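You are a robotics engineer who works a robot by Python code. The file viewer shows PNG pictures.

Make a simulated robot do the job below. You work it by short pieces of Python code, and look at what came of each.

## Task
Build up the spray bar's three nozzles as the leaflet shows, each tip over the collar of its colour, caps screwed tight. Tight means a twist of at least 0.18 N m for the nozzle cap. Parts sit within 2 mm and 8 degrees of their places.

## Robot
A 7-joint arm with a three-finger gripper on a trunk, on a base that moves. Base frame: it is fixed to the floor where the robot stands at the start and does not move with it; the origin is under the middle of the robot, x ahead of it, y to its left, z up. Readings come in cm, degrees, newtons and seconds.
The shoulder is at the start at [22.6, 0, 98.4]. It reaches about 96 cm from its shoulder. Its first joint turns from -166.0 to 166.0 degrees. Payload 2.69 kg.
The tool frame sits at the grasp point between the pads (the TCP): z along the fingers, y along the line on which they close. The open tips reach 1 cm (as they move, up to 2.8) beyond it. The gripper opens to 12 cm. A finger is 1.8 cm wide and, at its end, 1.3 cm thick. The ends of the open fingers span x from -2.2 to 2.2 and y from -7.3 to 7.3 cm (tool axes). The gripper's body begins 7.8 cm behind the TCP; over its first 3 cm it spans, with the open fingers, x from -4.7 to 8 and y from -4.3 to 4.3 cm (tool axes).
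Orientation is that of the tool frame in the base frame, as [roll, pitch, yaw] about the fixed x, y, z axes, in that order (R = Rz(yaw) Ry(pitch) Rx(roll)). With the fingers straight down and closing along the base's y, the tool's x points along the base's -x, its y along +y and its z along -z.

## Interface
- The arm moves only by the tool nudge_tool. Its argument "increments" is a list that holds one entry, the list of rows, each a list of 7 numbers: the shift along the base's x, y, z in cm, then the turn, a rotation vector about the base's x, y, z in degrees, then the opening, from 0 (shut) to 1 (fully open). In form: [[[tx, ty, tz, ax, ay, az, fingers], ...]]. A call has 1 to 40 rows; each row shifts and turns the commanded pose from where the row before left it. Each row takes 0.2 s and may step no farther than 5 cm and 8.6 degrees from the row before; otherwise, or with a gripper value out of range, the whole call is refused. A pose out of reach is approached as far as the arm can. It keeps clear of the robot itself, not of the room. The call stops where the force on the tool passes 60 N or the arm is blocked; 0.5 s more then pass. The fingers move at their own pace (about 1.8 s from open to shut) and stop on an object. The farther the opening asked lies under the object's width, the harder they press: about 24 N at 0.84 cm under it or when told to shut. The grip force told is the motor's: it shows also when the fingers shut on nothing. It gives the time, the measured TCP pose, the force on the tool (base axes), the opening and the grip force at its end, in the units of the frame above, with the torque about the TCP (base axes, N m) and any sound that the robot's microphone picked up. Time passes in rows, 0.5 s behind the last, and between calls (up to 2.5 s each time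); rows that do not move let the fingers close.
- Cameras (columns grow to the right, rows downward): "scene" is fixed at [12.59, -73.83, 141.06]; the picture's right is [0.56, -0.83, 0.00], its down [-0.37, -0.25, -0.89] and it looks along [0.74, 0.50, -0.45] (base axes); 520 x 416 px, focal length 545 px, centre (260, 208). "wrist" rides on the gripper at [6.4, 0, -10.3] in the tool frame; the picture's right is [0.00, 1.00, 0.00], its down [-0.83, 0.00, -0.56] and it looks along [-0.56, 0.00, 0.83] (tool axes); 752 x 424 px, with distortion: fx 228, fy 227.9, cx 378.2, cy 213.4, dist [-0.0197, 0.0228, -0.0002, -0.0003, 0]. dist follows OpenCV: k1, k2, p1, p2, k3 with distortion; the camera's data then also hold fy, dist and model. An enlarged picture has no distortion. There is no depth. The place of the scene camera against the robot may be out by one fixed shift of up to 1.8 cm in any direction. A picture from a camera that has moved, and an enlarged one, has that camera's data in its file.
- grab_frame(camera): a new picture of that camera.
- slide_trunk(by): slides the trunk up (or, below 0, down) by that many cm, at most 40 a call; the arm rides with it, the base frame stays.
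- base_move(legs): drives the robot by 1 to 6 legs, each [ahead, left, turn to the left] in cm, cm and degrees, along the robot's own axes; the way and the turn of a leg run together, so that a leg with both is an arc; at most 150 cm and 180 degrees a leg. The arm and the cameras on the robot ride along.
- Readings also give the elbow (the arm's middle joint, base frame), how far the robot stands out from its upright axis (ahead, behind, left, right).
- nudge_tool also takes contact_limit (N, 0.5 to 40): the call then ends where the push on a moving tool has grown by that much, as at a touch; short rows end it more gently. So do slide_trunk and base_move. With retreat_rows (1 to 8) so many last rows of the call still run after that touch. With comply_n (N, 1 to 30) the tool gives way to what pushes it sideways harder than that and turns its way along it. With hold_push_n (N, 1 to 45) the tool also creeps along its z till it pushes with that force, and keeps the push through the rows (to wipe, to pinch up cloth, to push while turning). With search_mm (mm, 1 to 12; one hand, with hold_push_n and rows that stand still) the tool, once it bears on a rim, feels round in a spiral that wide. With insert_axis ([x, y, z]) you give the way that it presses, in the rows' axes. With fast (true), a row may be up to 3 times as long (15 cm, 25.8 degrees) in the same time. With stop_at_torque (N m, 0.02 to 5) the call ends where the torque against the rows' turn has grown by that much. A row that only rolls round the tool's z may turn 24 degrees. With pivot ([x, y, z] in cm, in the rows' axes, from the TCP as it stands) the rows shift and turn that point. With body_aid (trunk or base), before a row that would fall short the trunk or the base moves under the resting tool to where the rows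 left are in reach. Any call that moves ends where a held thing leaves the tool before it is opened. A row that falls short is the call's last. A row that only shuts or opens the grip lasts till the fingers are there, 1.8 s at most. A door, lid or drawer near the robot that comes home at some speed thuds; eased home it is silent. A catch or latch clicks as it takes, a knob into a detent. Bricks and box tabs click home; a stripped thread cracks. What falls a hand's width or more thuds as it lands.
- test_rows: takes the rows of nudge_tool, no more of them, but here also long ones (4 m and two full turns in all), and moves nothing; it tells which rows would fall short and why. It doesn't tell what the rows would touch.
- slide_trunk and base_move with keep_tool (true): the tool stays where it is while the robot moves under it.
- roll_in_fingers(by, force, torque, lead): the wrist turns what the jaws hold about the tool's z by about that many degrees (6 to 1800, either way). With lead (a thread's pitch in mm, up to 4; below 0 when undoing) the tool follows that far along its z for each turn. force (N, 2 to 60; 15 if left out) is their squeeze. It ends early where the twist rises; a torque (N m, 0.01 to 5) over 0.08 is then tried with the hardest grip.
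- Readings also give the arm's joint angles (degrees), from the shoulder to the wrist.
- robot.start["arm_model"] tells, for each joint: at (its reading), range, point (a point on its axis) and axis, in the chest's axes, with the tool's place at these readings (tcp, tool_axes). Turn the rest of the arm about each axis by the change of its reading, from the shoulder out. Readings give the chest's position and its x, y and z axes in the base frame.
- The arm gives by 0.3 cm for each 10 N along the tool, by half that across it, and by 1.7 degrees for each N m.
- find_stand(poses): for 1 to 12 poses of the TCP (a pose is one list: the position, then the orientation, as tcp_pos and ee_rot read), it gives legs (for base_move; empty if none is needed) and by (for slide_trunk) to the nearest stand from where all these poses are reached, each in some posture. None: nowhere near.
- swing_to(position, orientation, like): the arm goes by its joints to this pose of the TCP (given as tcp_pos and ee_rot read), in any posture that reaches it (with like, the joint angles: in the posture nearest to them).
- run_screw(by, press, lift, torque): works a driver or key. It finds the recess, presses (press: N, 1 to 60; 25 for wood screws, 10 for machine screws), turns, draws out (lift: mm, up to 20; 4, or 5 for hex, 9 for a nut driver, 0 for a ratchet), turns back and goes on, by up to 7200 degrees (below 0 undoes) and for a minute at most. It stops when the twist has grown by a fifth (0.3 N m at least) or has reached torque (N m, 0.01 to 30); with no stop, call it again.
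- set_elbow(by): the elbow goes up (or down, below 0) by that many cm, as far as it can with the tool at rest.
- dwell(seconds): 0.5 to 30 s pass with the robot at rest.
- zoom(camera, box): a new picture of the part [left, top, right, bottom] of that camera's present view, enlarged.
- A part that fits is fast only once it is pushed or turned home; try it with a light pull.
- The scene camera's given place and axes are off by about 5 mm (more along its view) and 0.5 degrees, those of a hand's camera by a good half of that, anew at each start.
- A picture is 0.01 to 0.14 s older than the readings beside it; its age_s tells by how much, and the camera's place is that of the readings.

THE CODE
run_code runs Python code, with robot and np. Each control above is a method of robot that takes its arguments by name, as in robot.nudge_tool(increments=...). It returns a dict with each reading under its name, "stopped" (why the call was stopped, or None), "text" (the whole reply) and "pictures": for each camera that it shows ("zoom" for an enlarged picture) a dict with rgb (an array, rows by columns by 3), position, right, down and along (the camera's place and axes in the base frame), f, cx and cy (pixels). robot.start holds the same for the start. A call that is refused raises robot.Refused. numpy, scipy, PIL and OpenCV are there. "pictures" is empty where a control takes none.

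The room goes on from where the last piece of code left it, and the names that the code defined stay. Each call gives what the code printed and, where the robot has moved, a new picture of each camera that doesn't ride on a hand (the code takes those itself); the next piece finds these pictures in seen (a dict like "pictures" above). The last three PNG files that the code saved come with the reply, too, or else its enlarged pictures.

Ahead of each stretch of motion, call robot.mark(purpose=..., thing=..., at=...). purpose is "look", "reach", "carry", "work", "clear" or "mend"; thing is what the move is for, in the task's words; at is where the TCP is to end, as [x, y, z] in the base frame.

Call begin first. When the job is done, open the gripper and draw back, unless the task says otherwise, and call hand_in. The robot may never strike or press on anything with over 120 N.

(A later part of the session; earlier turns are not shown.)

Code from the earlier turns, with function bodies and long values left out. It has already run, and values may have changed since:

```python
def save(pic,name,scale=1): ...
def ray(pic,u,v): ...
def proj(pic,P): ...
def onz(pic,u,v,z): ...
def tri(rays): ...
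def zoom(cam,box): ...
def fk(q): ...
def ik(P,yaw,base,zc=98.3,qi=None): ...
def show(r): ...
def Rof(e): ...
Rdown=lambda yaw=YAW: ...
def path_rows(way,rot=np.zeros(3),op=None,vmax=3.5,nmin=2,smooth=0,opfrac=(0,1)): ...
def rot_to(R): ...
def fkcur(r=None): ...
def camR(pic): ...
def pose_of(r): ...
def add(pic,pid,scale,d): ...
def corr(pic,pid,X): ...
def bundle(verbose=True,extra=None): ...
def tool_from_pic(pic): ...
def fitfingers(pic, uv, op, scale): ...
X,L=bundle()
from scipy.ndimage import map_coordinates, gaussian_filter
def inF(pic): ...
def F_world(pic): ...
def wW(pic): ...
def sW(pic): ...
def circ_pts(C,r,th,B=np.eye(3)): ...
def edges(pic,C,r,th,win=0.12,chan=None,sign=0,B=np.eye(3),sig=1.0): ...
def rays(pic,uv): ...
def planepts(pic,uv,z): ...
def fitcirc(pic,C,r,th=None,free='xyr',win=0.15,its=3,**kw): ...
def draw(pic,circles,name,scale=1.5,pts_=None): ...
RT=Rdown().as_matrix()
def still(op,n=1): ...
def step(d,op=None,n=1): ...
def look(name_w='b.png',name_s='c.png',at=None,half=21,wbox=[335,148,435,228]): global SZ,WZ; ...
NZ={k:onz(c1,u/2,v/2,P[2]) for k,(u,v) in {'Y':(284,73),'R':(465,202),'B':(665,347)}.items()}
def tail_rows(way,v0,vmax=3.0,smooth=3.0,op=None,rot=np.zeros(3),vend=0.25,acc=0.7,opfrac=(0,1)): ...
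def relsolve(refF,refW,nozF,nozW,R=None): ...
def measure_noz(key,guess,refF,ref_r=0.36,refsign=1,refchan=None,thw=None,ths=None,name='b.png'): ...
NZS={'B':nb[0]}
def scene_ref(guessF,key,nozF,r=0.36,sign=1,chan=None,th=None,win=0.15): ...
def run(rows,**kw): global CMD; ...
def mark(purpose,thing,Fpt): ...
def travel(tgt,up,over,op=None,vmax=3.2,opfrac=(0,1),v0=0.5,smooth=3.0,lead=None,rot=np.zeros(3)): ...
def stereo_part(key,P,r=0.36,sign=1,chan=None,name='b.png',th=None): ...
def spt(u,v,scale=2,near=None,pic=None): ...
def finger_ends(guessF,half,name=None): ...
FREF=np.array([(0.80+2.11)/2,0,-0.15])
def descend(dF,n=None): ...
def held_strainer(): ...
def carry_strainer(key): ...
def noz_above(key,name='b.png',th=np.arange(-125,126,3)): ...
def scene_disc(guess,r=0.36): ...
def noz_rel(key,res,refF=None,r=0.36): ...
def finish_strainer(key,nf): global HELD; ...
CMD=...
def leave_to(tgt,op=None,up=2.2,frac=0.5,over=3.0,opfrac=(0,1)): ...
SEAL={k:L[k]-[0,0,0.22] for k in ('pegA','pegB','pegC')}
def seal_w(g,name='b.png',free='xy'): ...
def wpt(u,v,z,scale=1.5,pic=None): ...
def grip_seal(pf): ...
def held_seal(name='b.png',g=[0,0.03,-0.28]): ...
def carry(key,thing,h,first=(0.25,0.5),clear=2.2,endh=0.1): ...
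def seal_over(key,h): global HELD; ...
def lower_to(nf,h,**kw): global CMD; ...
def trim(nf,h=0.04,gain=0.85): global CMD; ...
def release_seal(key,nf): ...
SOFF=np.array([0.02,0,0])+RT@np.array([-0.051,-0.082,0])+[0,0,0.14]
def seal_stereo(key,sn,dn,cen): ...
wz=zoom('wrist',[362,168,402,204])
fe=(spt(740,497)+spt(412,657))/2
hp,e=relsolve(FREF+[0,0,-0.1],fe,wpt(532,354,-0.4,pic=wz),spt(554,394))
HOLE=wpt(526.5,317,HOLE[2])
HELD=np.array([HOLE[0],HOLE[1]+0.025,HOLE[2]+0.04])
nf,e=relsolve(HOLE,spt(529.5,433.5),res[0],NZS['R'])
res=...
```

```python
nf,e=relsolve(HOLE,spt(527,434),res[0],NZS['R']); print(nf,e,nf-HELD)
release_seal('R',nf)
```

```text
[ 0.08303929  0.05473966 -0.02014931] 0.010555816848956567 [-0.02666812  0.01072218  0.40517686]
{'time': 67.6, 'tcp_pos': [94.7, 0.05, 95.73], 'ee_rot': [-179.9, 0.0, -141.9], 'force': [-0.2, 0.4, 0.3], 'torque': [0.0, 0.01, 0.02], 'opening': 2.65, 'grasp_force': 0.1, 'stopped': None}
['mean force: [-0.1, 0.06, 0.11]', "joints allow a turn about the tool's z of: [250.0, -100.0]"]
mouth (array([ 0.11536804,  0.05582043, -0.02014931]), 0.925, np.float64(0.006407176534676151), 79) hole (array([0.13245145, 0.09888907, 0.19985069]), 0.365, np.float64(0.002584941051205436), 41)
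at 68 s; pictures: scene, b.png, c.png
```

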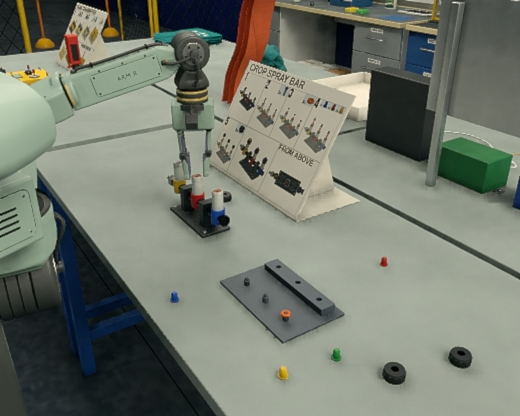

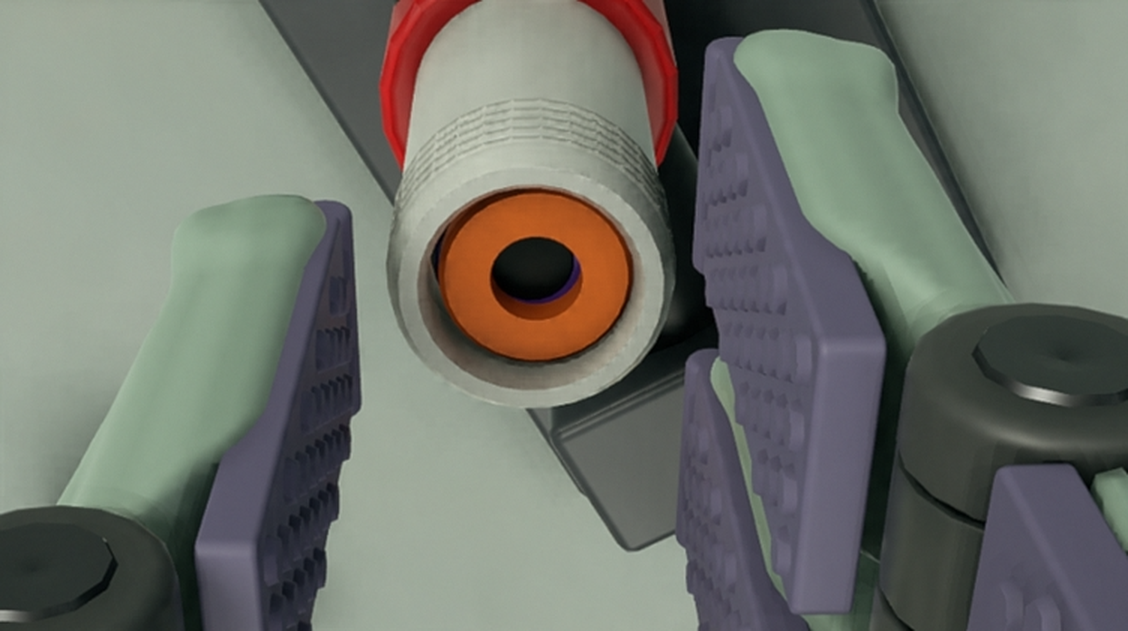

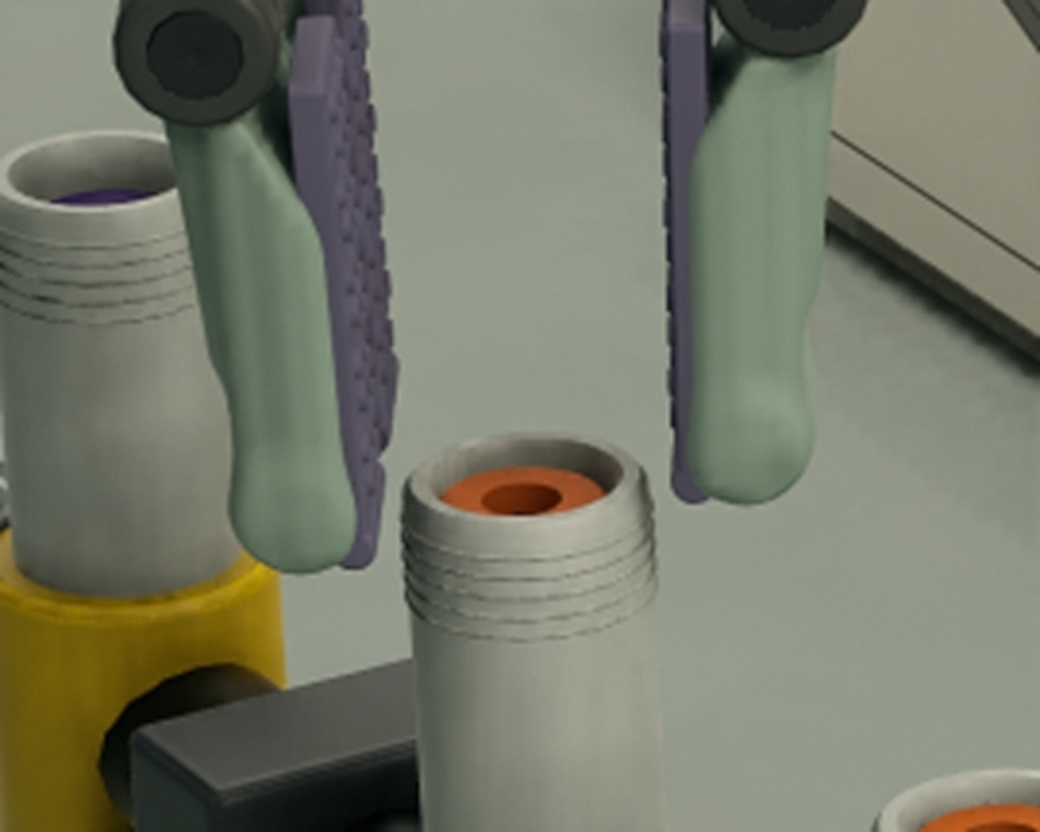

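```python
mark('reach','seal',SEAL['pegA']+SOFF-[0,0,0.35])
r=run(leave_to(SEAL['pegA']+SOFF*[0.8,0.8,1]+[0,0,0.62],frac=0.5))
look(half=18)
a,b=seal_w(RT.T@(SEAL['pegA']+SOFF-CMD)+[0,0,0.06])
```

```text
B least height 2.25
R least height 0.5
{'time': 71.9, 'tcp_pos': [74.9, -35.28, 87.4], 'ee_rot': [-179.9, 0.0, -141.9], 'force': [-0.3, -0.2, 0.2], 'torque': [0.01, -0.01, -0.01], 'opening': 2.65, 'grasp_force': 0.0, 'stopped': None}
["joints allow a turn about the tool's z of: [310.0, -40.0]"]
hole (array([-0.09902034,  0.05524028,  0.68      ]), np.float64(0.37791544513289393), np.float64(0.002126043312110859), 79) 
outer (array([-0.09591427,  0.0526967 ,  0.73      ]), np.float64(0.8063421241773101), np.float64(0.001688190398166145), 53)
at 72 s; pictures: scene, c.png, b.png
```

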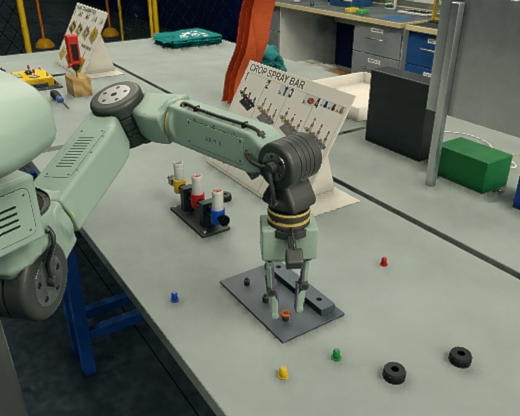

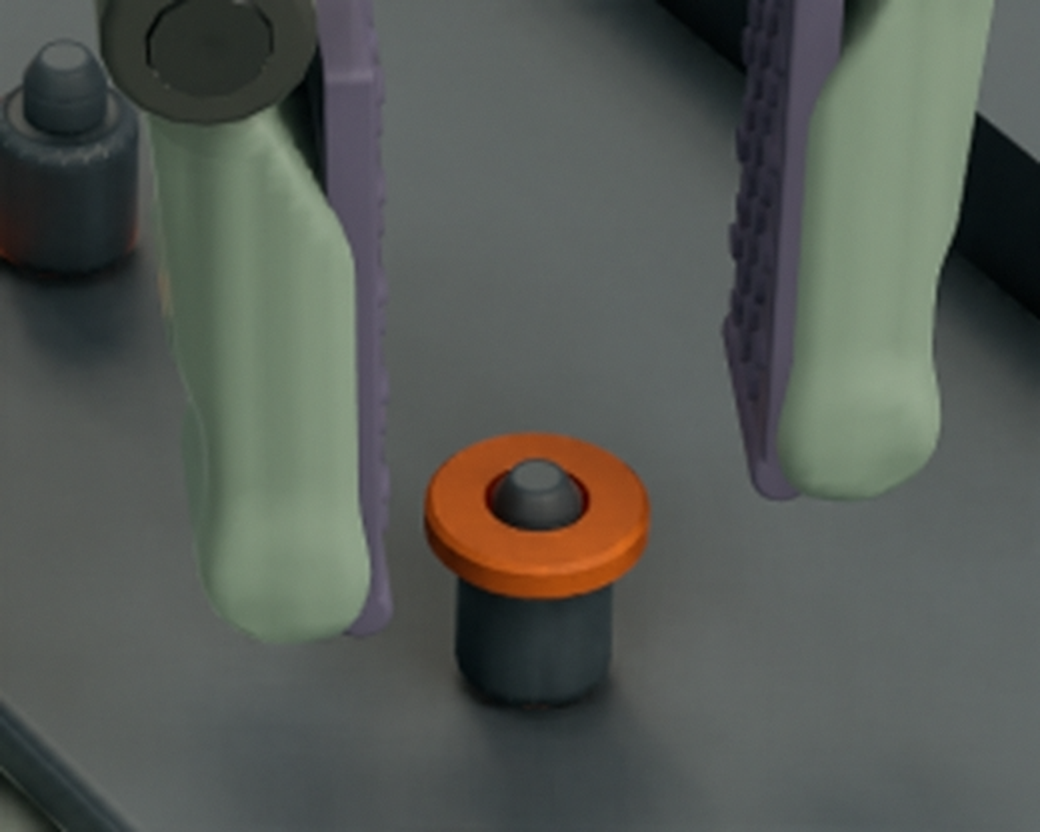

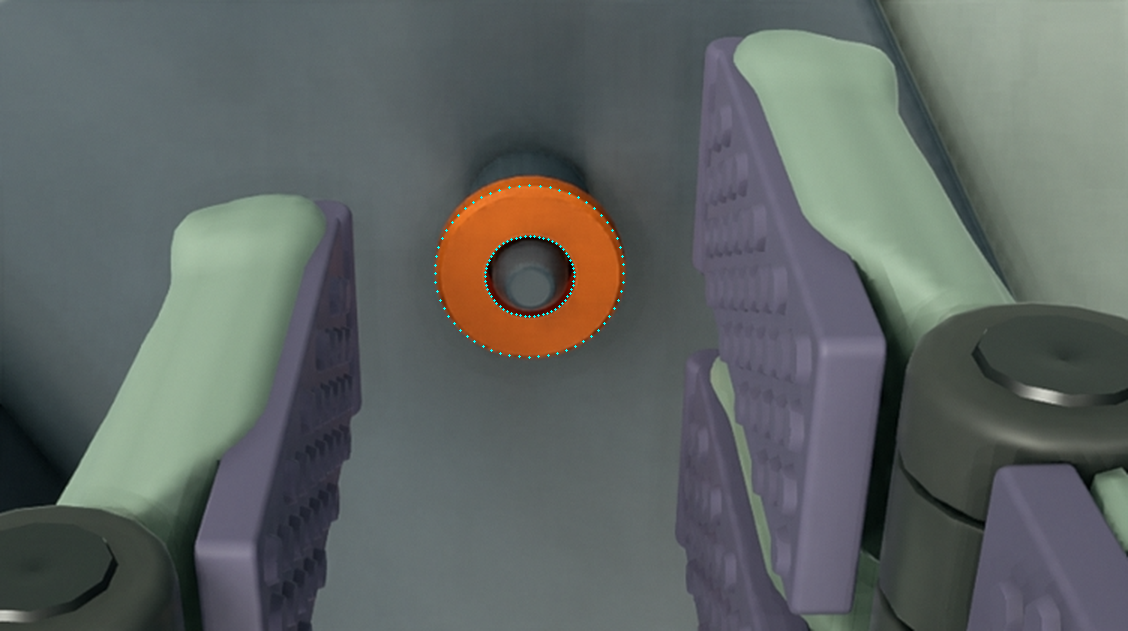

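```python
pf=seal_stereo('pegA',(777,475),(366,609),(538,502))
assert abs(pf[2]-0.68)<0.12
dF=pf-[0.0,0.035,-0.29]; dF[:2]*=0.75
rows=descend(dF)
run(rows+still(2.7,1)+still(1.9,1)+still(1.5,1)+still(1.1,1))
look(half=18); HELD=held_seal()
```

```text
upper edge [-0.08558836  0.05474856  0.70750015] 0.007322520297595503
{'time': 73.9, 'tcp_pos': [74.93, -35.27, 86.49], 'ee_rot': [-179.9, -0.1, -141.9], 'force': [-0.2, 0.7, -0.4], 'torque': [0.03, -0.01, -0.02], 'opening': 1.51, 'grasp_force': 8.9, 'stopped': None}
['mean force: [-0.02, 0.18, 0.06]', "joints allow a turn about the tool's z of: [310.0, -40.0]"]
hole [-0.057  0.074 -0.32 ] upper [-0.055  0.015 -0.28 ] lower [-0.063  0.062 -0.06 ] 0.0027
at 74 s; pictures: scene, c.png, b.png
```

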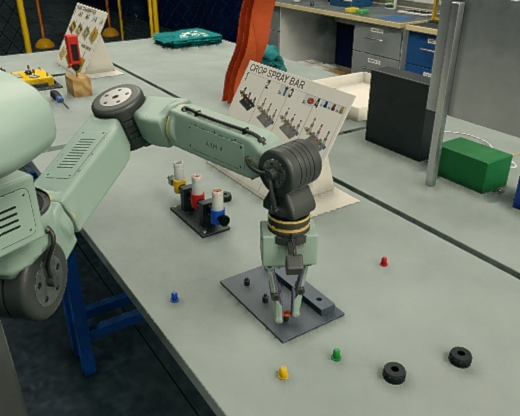

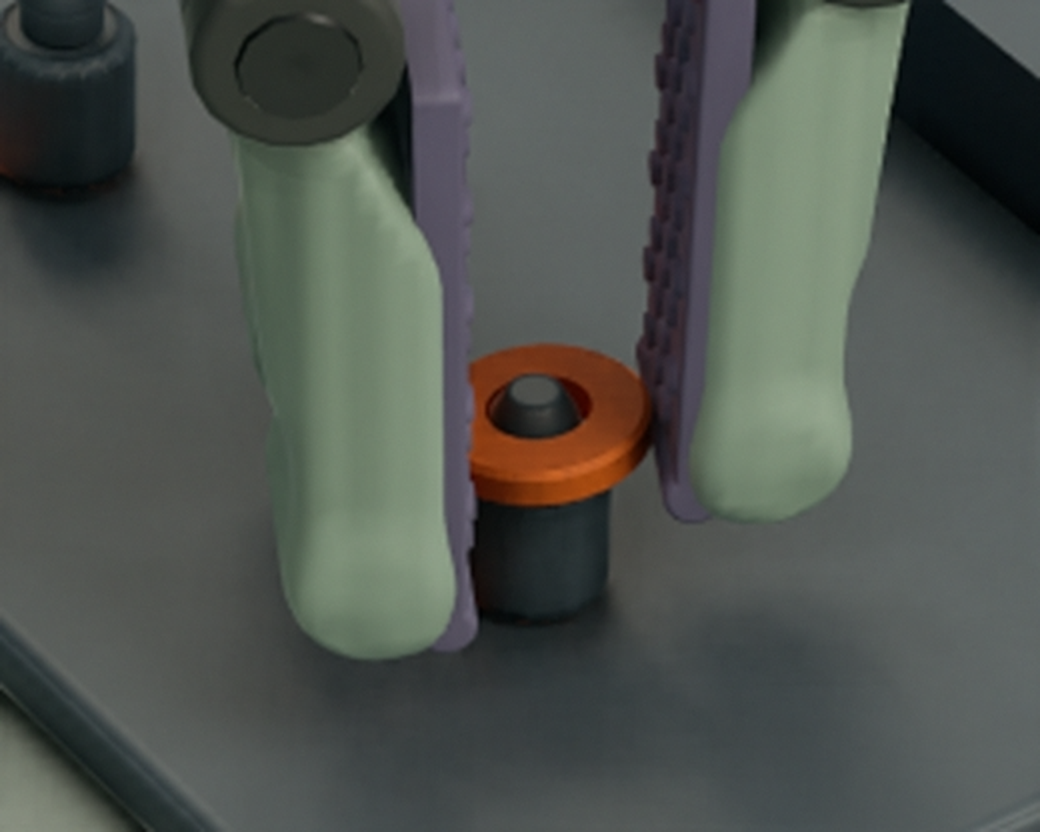

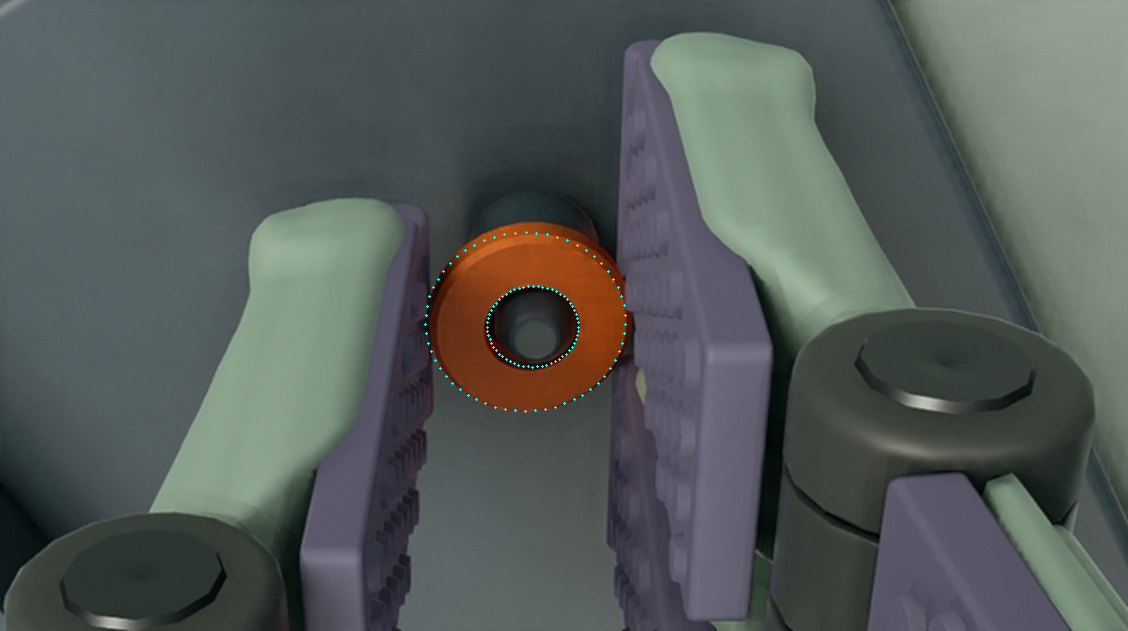

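```python
fe=(spt(688,496)+spt(452,625))/2
HOLE,e=relsolve(FREF+[0,0,-0.1],fe,wpt(532,328,-0.4),spt(539,407)); print('hole top centre',HOLE,e)
HELD=np.array([HOLE[0],HOLE[1]-0.015,HOLE[2]+0.04])
r=carry('Y','seal',0.9)
def mouth_w(key,h,win=0.15):
    look(at=NZ[key]+[0,0,0.6],half=18)
    res=fitcirc(inF(WZ),[HELD[0],HELD[1],h],0.925,th=np.arange(-50,51,2),sign=1,win=win,free='xy',chan=[0,1,0]); print(res)
    draw(inF(WZ),[(res[0],res[1]),(HOLE,0.375)],'b.png'); return res
res=mouth_w('Y',0.9)
```

```text
hole top centre [ 0.0189101   0.06630592 -0.48054626] 0.01078245383612142
B least height 3.08
R least height 3.04
Y least height 0.9
{'time': 79.0, 'tcp_pos': [98.2, 8.33, 96.61], 'ee_rot': [-179.9, -0.1, -141.9], 'force': [-0.1, -0.3, 0.5], 'torque': [-0.01, 0.0, -0.01], 'opening': 1.51, 'grasp_force': 8.9, 'stopped': None}
["joints allow a turn about the tool's z of: [230.0, -120.0]"]
(array([-0.03826315, -0.04603424,  0.9       ]), 0.925, np.float64(0.017436334149650456), 42)
at 79 s; pictures: scene, c.png, b.png
```

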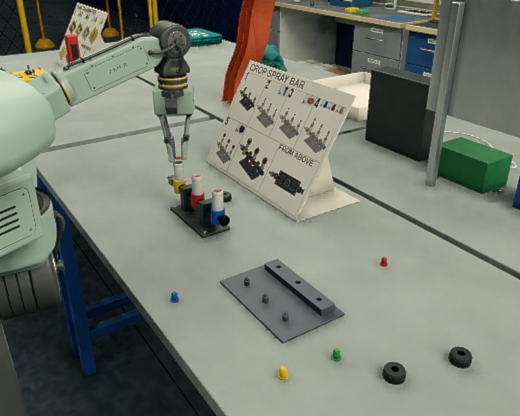

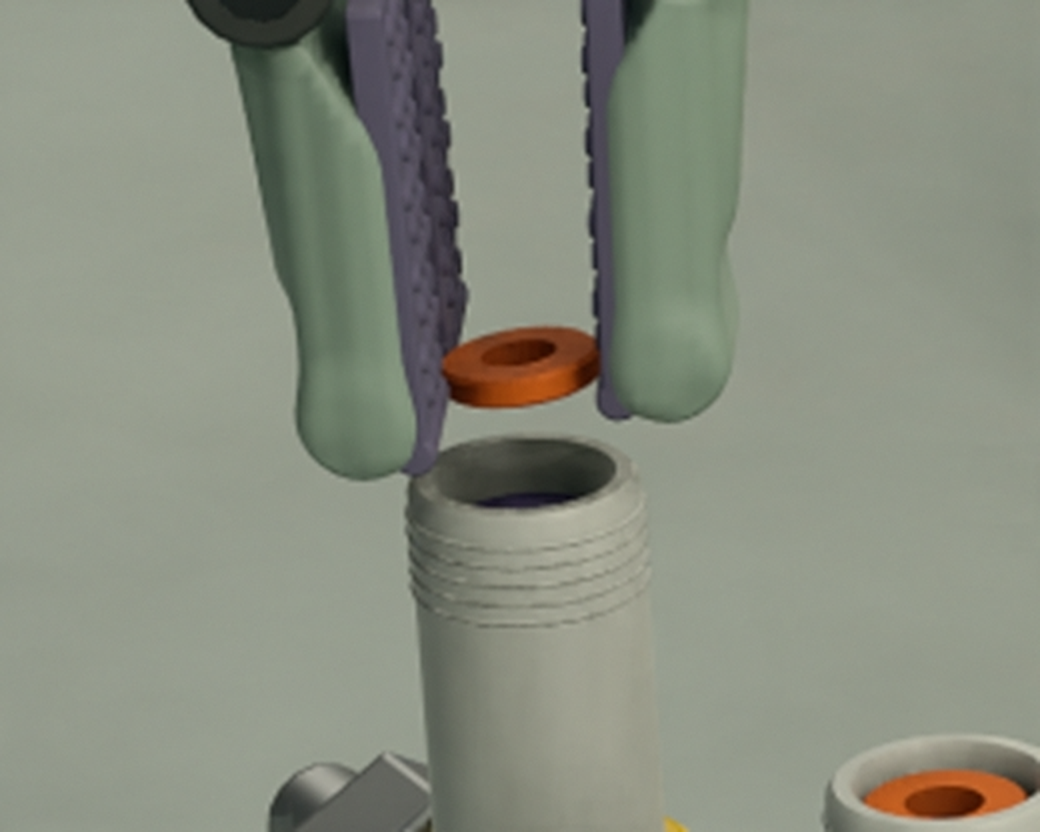

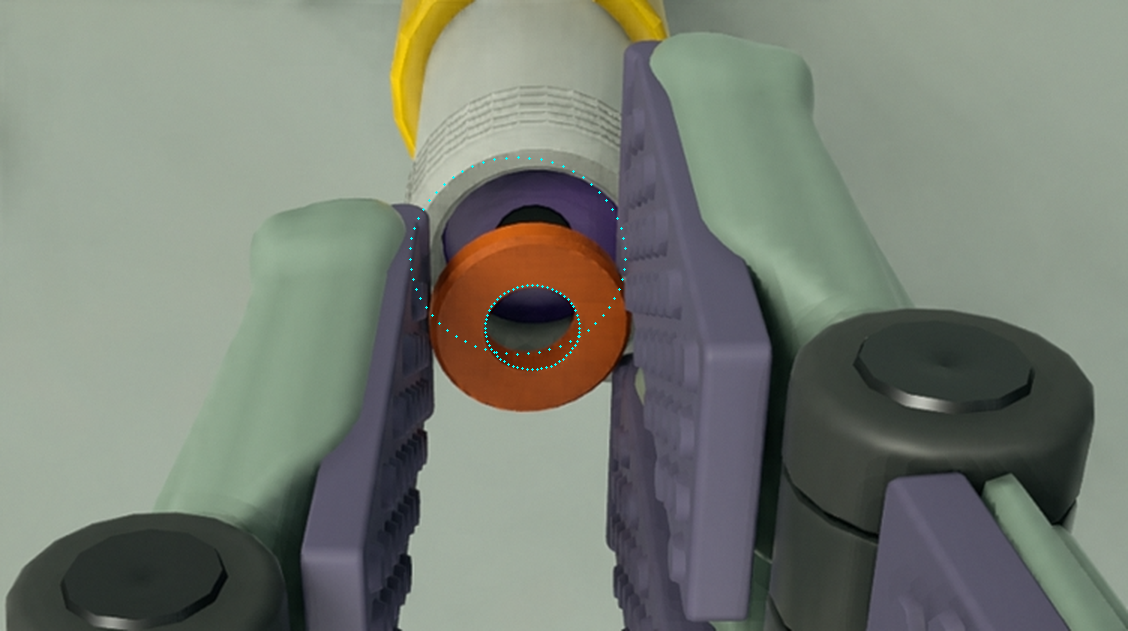

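```python
def mouth_fit(g,th=np.arange(-48,49,2),chan=[0,1,0],r=0.925,sign=1):
    q=inF(WZ); im=gaussian_filter(np.asarray(WZ['rgb'],float)@np.array(chan,float),1.0); t=np.radians(th); best=None
    for dx in np.arange(-0.3,0.301,0.02):
        for dy in np.arange(-0.3,0.301,0.02):
            C=np.array(g)+[dx,dy,0]
            a=proj(q,circ_pts(C,r+0.025,t)); b_=proj(q,circ_pts(C,r-0.025,t))
            dd=sign*(map_coordinates(im,a.T[::-1],order=1)-map_coordinates(im,b_.T[::-1],order=1))
            s_=np.mean(np.sign(dd)*np.sqrt(np.abs(dd)))
            if best is None or s_>best[0]: best=(s_,C)
    return fitcirc(q,best[1],r,th=th,sign=sign,win=0.05,free='xy',chan=chan)
def mouth_w(key,h,new=True):
    if new: look(at=NZ[key]+[0,0,0.6],half=18)
    res=mouth_fit([HELD[0],HELD[1],h]); print(res)
    draw(inF(WZ),[(res[0],res[1]),(HOLE,0.375)],'b.png'); return res
res=mouth_w('Y',0.9,new=False)
nf,e=relsolve(HOLE,spt(519,353),res[0],NZS['Y']); print(nf,e,nf-HELD)
```

```text
(array([-0.13894204,  0.08938027,  0.9       ]), 0.925, np.float64(0.003958909785938491), 49)
[-0.11436804  0.09712234  0.8515507 ] 0.03121094371722677 [-0.13327814  0.04581642  1.29209697]
at 79 s; pictures: b.png
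```

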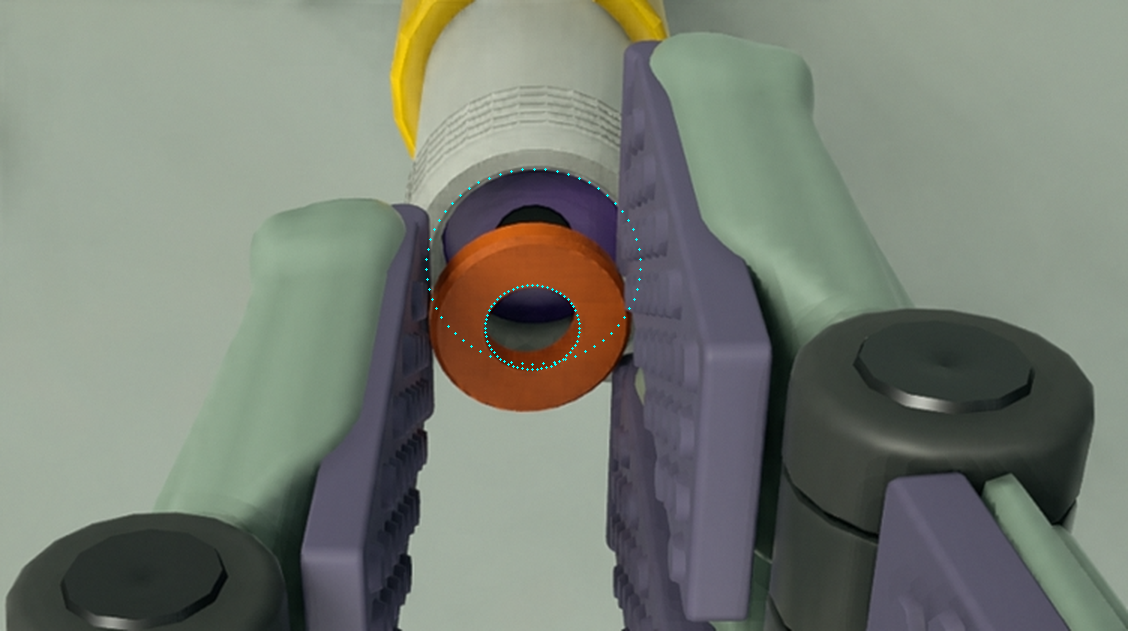

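```python
g_=HELD+(nf-HELD)*[0.68,0.9,1]
lower_to(g_,0.04)
res=mouth_w('Y',0.03)
```

```text
{'time': 80.0, 'tcp_pos': [98.2, 8.41, 95.61], 'ee_rot': [-179.9, -0.1, -141.9], 'force': [-0.4, -0.1, 0.1], 'torque': [0.01, 0.01, 0.0], 'opening': 1.51, 'grasp_force': 8.4, 'stopped': None}
["joints allow a turn about the tool's z of: [230.0, -120.0]"]
(array([0.09214819, 0.10260724, 0.03      ]), 0.925, np.float64(0.007064973612689984), 48)
at 80 s; pictures: scene, c.png, b.png
```

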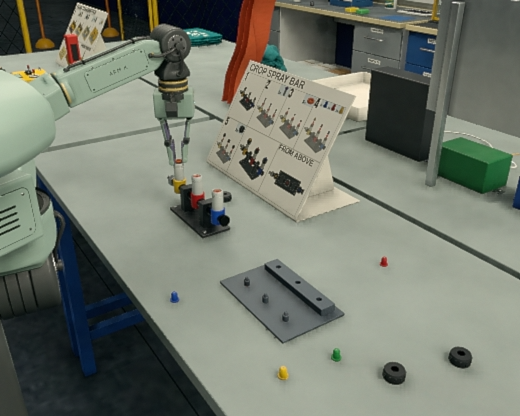

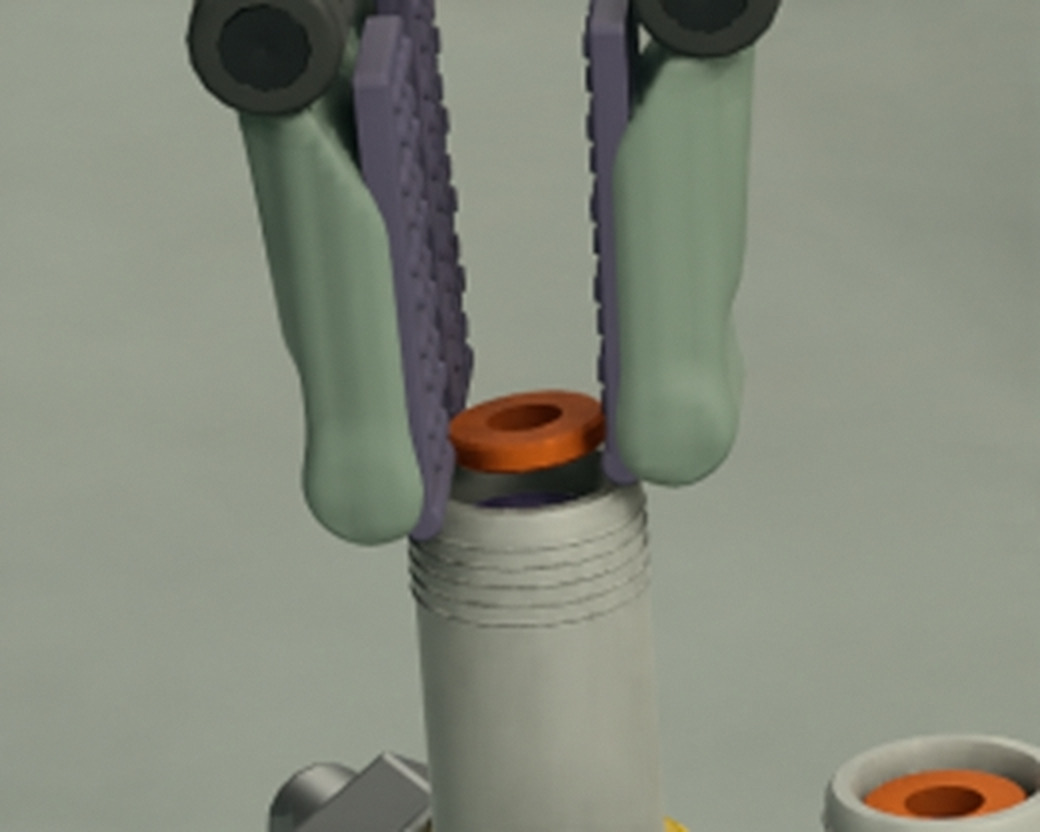

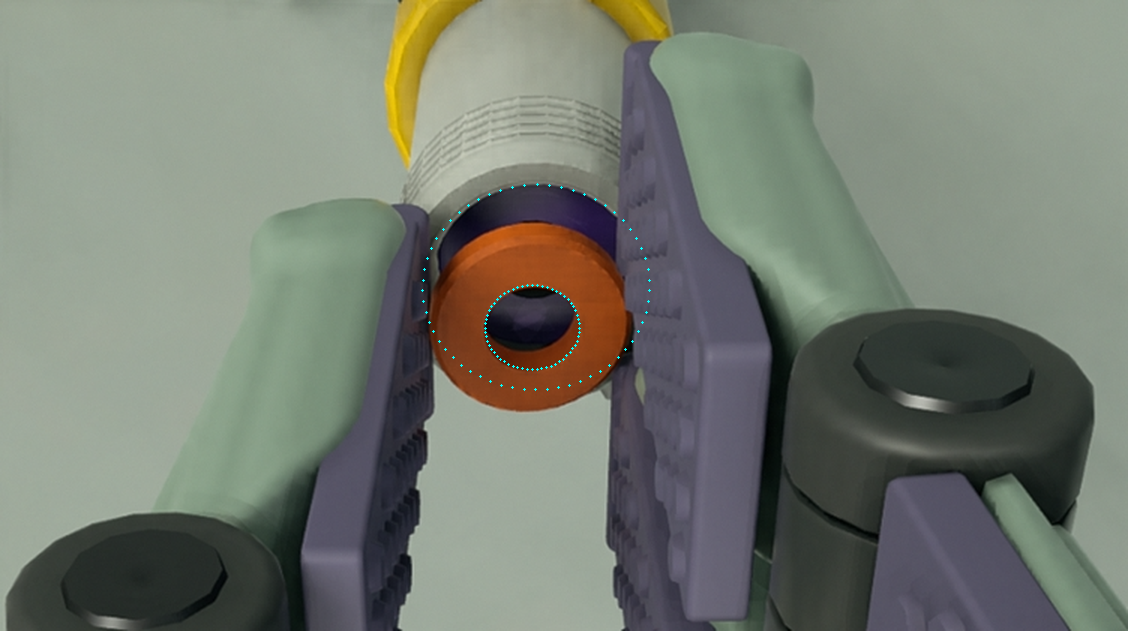

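```python
nf,e=relsolve(HOLE,spt(525,418),res[0],NZS['Y']); print(nf,e,nf-HELD)
if np.linalg.norm((nf-HELD)[:2])>0.045:
    trim(nf,0.0,0.85)
    res=mouth_w('Y',0.0)
```

```text
[0.06222584 0.10823186 0.09148237] 0.017729951572519553 [0.04331574 0.05692594 0.53202863]
trim [0.037 0.048 0.091]
{'time': 80.5, 'tcp_pos': [98.1, 8.32, 95.64], 'ee_rot': [-179.9, 0.0, -141.9], 'force': [0.1, 0.6, 0.0], 'torque': [0.01, 0.04, -0.02], 'opening': 1.51, 'grasp_force': 8.4, 'stopped': None}
["joints allow a turn about the tool's z of: [230.0, -120.0]"]
(array([0.00579211, 0.07332764, 0.        ]), 0.925, np.float64(0.008074044372543998), 49)
at 81 s; pictures: scene, c.png, b.png
```

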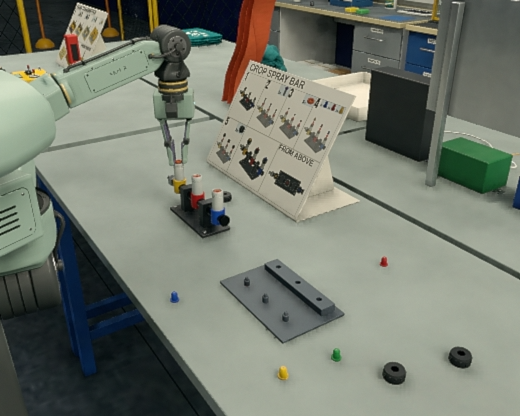

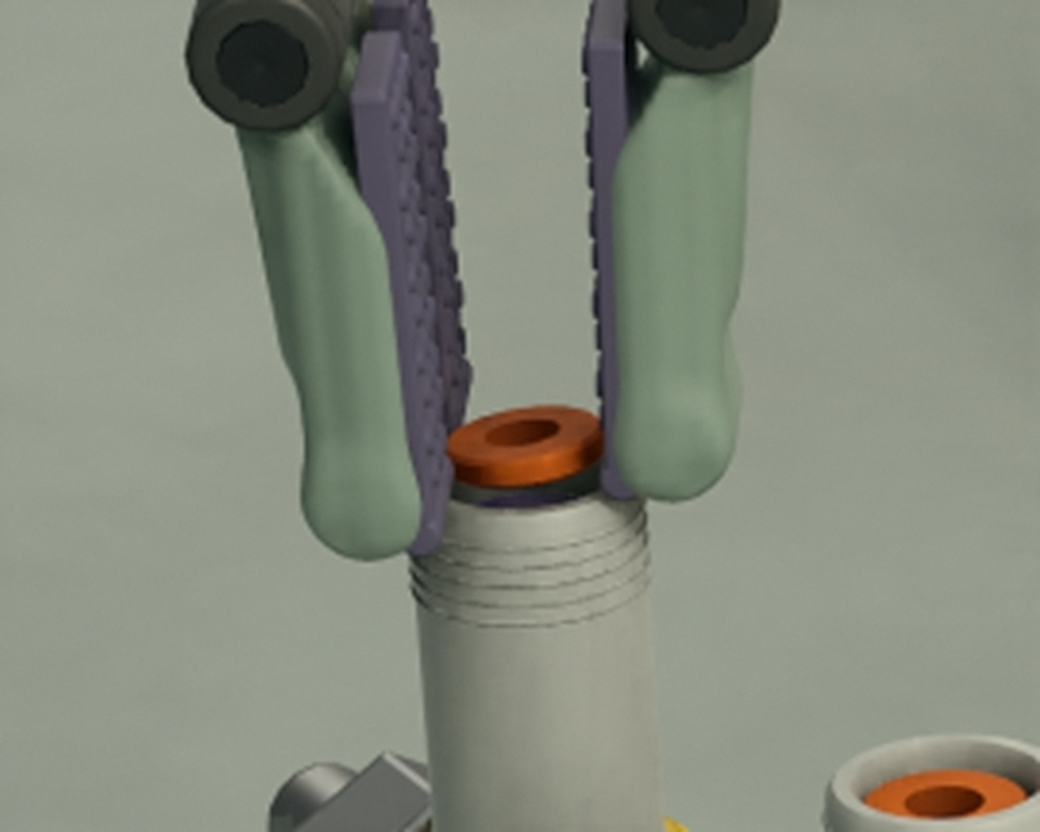

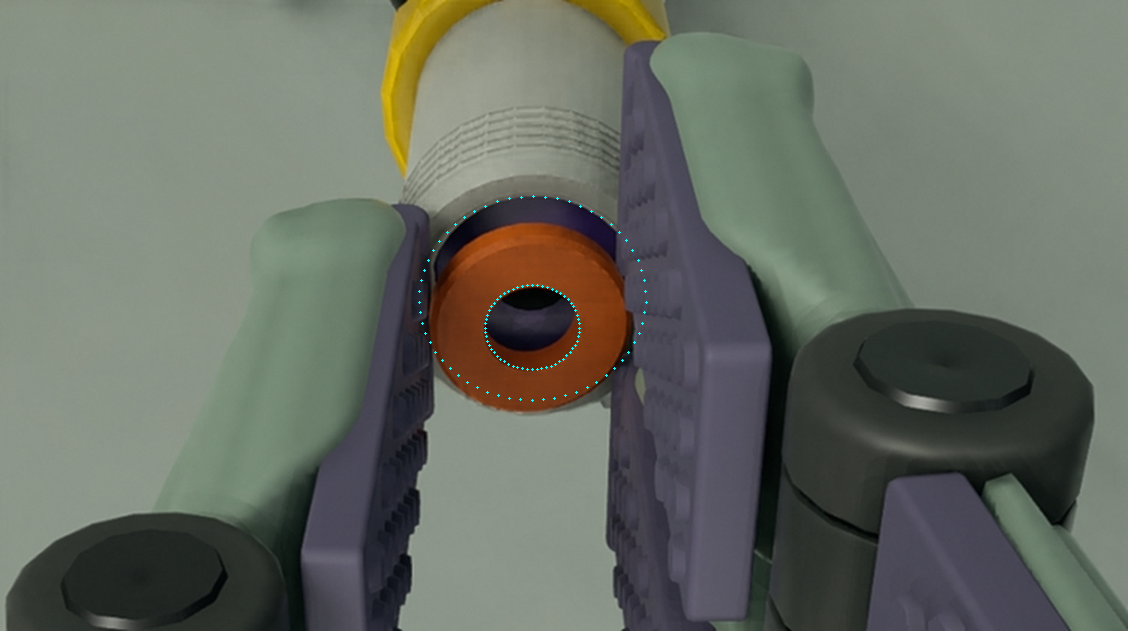

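```python
nf,e=relsolve(HOLE,spt(522.5,433),res[0],NZS['Y']); print(nf,e,nf-HELD)
assert np.linalg.norm((nf-HELD)[:2])<0.06
release_seal('Y',nf)
```

```text
[ 0.03526819  0.0770858  -0.05707133] 0.016647902208518417 [0.01635809 0.02577988 0.38347493]
{'time': 81.3, 'tcp_pos': [98.1, 8.33, 95.63], 'ee_rot': [-179.9, -0.1, -141.9], 'force': [0.3, -0.3, 0.5], 'torque': [-0.03, -0.03, 0.0], 'opening': 2.66, 'grasp_force': 0.1, 'stopped': None}
['mean force: [0.17, -0.32, -0.01]', "joints allow a turn about the tool's z of: [230.0, -120.0]"]
mouth (array([-0.01144864,  0.06313038, -0.05707133]), 0.925, np.float64(0.005622998388709832), 87) hole (array([0.04771735, 0.06890905, 0.16292867]), 0.365, np.float64(0.0029262858781766155), 41)
at 81 s; pictures: scene, b.png, c.png
```

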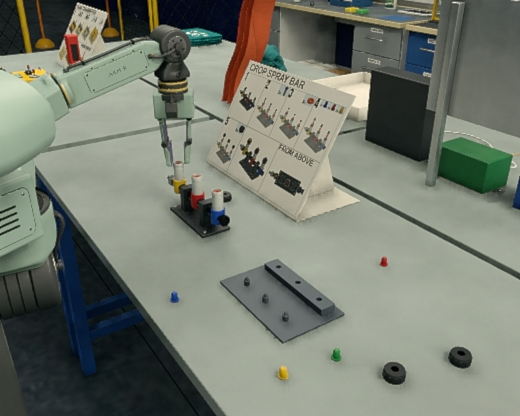

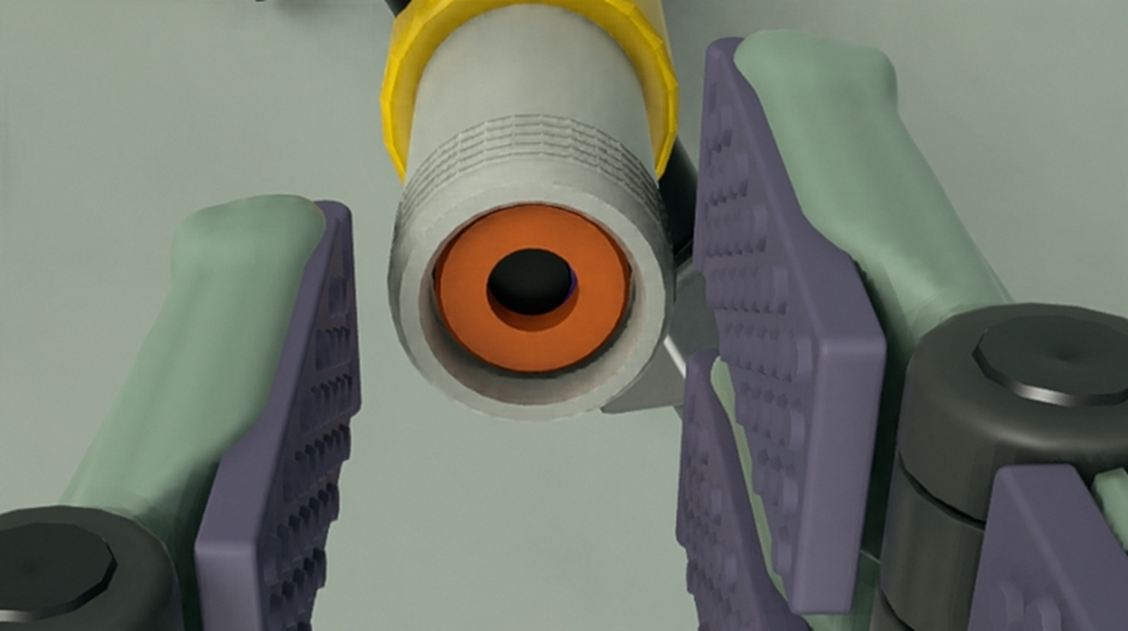

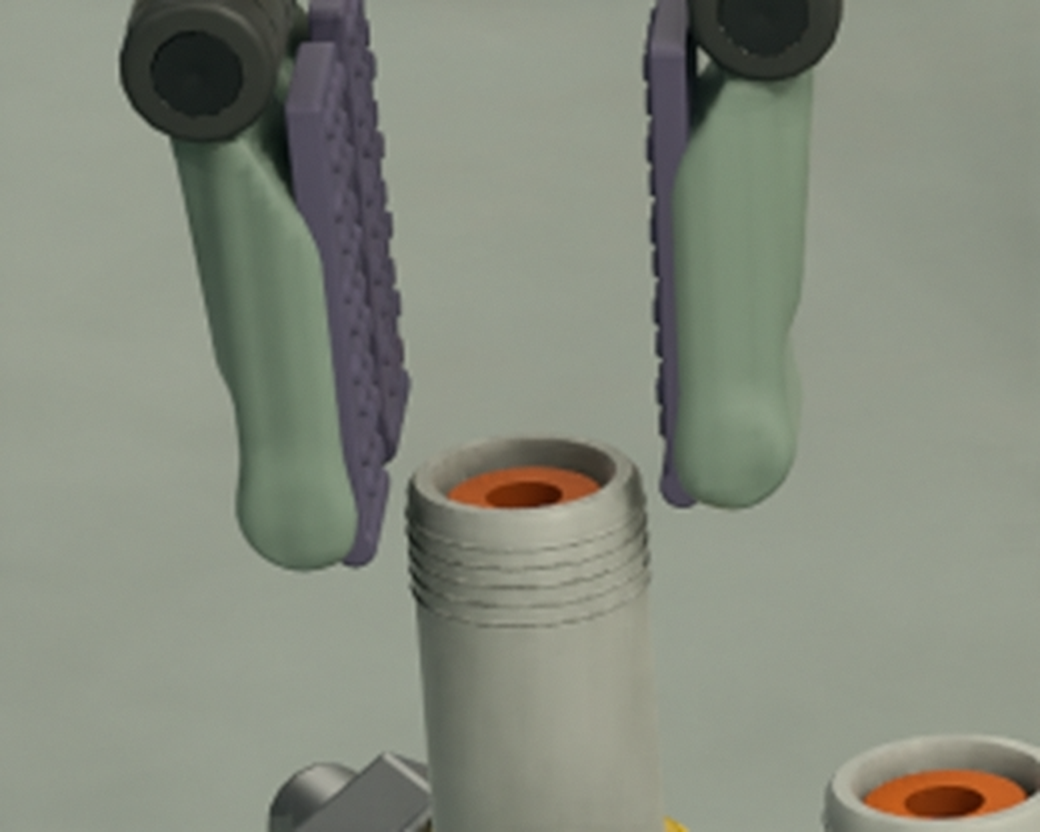

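```python
tgt=L['yel']+[0.12,0,0.08+0.7]
mark('reach','yellow tip',L['yel']-[0,0,1.2])
rows=leave_to(tgt,frac=0.5)
t=robot.test_rows(increments=[rows])['text']; print(t)
assert 'every row' in t
r=run(rows); print(r['joint angles'],r['elbow'],r['chest position'])
look(half=18)
```

```text
B least height 2.17
R least height 2.14
Y least height 0.45
every row is in reach
{'time': 86.8, 'tcp_pos': [64.47, -41.38, 87.2], 'ee_rot': [-179.9, -0.1, -141.9], 'force': [0.5, -1.1, -0.1], 'torque': [-0.02, -0.01, -0.01], 'opening': 2.66, 'grasp_force': 0.1, 'stopped': None}
["joints allow a turn about the tool's z of: [330.0, -20.0]"]
[-9.3, 110.7, 79.0, 126.0, -113.0, -86.2, -156.0] [78.5, -7.91, 111.44] [34.96, -9.97, 98.3]
at 87 s; pictures: scene, b.png, c.png
```

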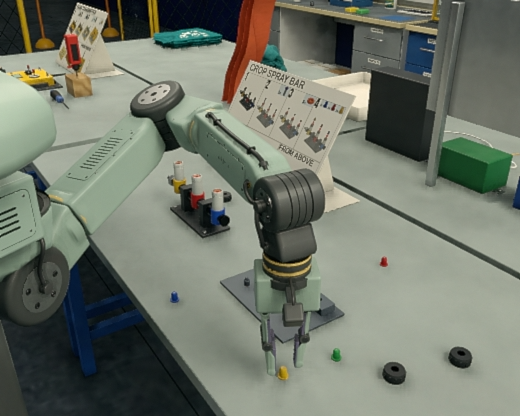

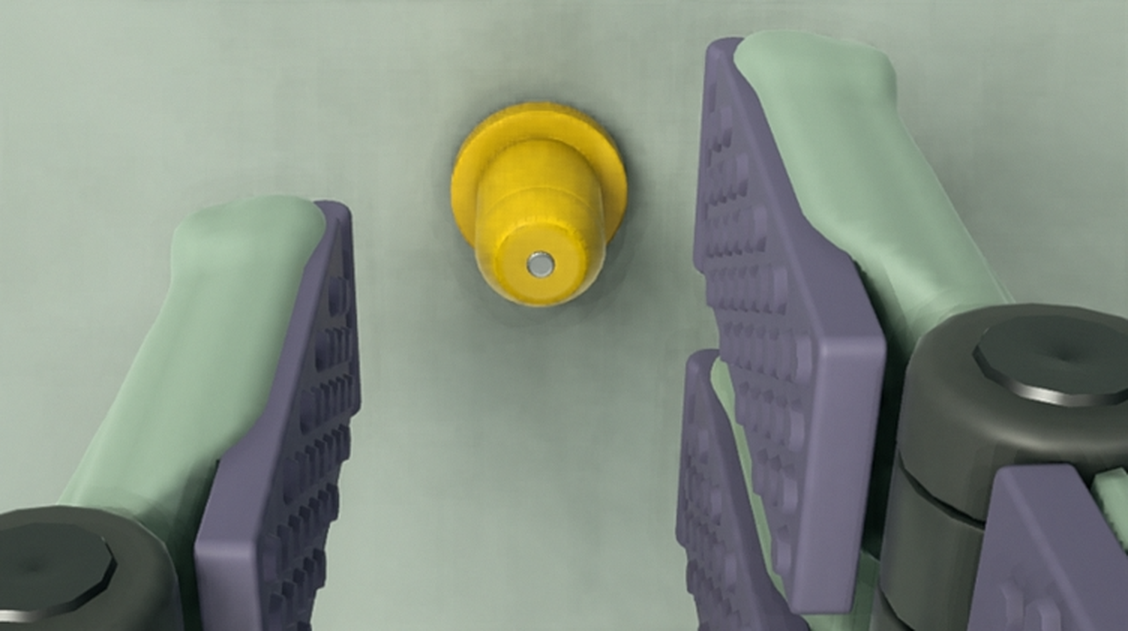

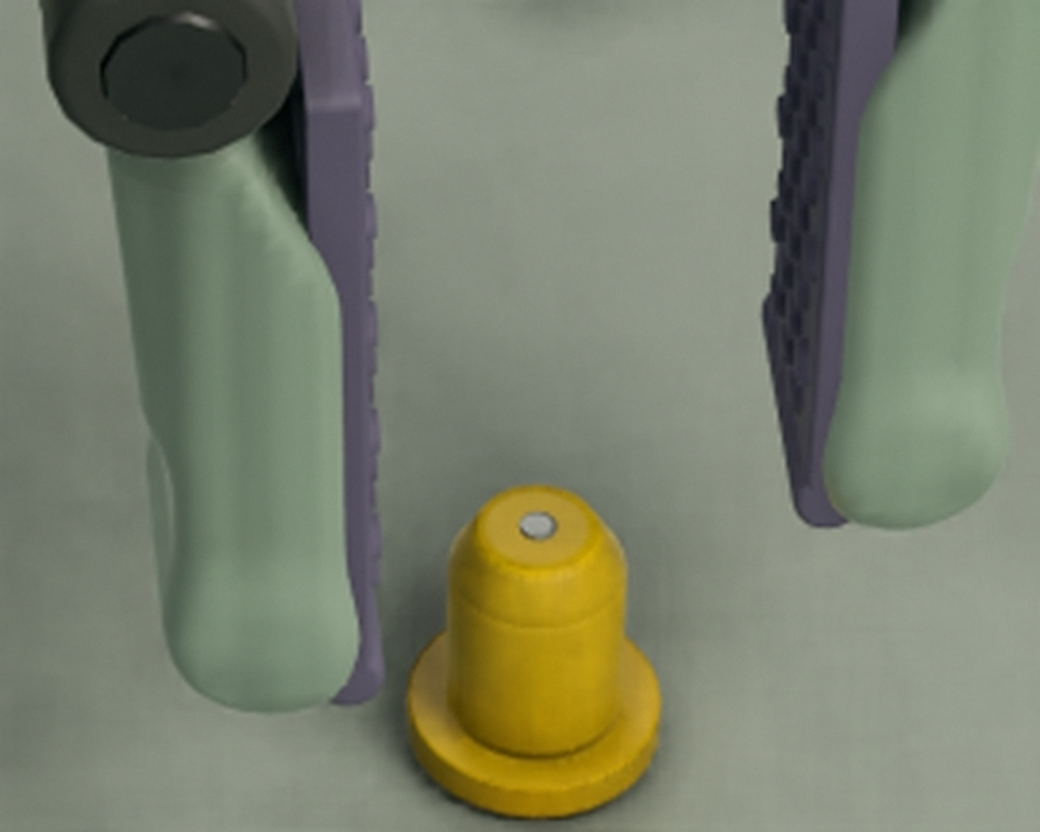

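```python
fe=(spt(820,501)+spt(355,676))/2
top,e=relsolve(FREF,fe,wpt(540,264,0.7),spt(537.5,525,near=L['yel'])); print('top',top,e)
cs=sW(SZ); T_=spt(537.5,525,near=L['yel'])
YEL=[1,0.5,-1.5]
fb=fitcirc(cs,T_-[0,0,1.9],0.8,th=np.arange(160,280,3),sign=-1,chan=YEL,win=0.25,free='xy'); print(fb)
print('flange bottom',tri([ray(cs,*proj(cs,fb[0])),(T_,np.array([0,0,1.]))])[0]-T_)
ft=tri([ray(cs,535/2,704/2),(T_,np.array([0,0,1.]))])[0]-T_; print('flange top',ft)
print('body r',(627-448)/2/2*((T_-cs['position'])@cs['along'])/cs['f'],'flange r',(662-408)/2/2*((T_-[0,0,1.7]-cs['position'])@cs['along'])/cs['f'])
```

```text
top [0.02094977 0.14331409 0.67976446] 0.0072209599643251465
(array([ 64.99364817, -41.49260255,  81.73306564]), 0.8, np.float64(0.0019501498991996713), 40)
flange bottom [ 1.09005670e-03 -1.79227380e-03 -1.65798387e+00]
flange top [ 0.00518478 -0.00852987 -1.49486724]
body r 0.5613342053491222 flange r 0.804294554576898
at 87 s; pictures: none, as the robot has not moved
```

```python
def grip_tip(top,gain=0.8):
    dF=top-[0.0,0.06,-1.2]; dF[:2]*=gain
    d=RT@dF; lat=np.array([d[0],d[1],0]); v=np.array([0,0,d[2]])
    rows=step(lat*0.7+v*0.18)+step(lat*0.3+v*0.3)+step(v*0.27)+step(v*0.17)+step(v*0.08)
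    run(rows+still(2.7,1)+still(1.45,1)+still(1.05,1)+still(0.6,1))
    look(half=18)
grip_tip(top)
```

```text
{'time': 90.0, 'tcp_pos': [64.46, -41.3, 85.4], 'ee_rot': [-179.9, 0.0, -141.9], 'force': [-0.2, -1.1, 0.9], 'torque': [0.0, -0.03, 0.01], 'opening': 0.97, 'grasp_force': 8.4, 'stopped': None}
['mean force: [0.11, 0.06, -0.05]', "joints allow a turn about the tool's z of: [330.0, -20.0]"]
at 90 s; pictures: scene, b.png, c.png
```

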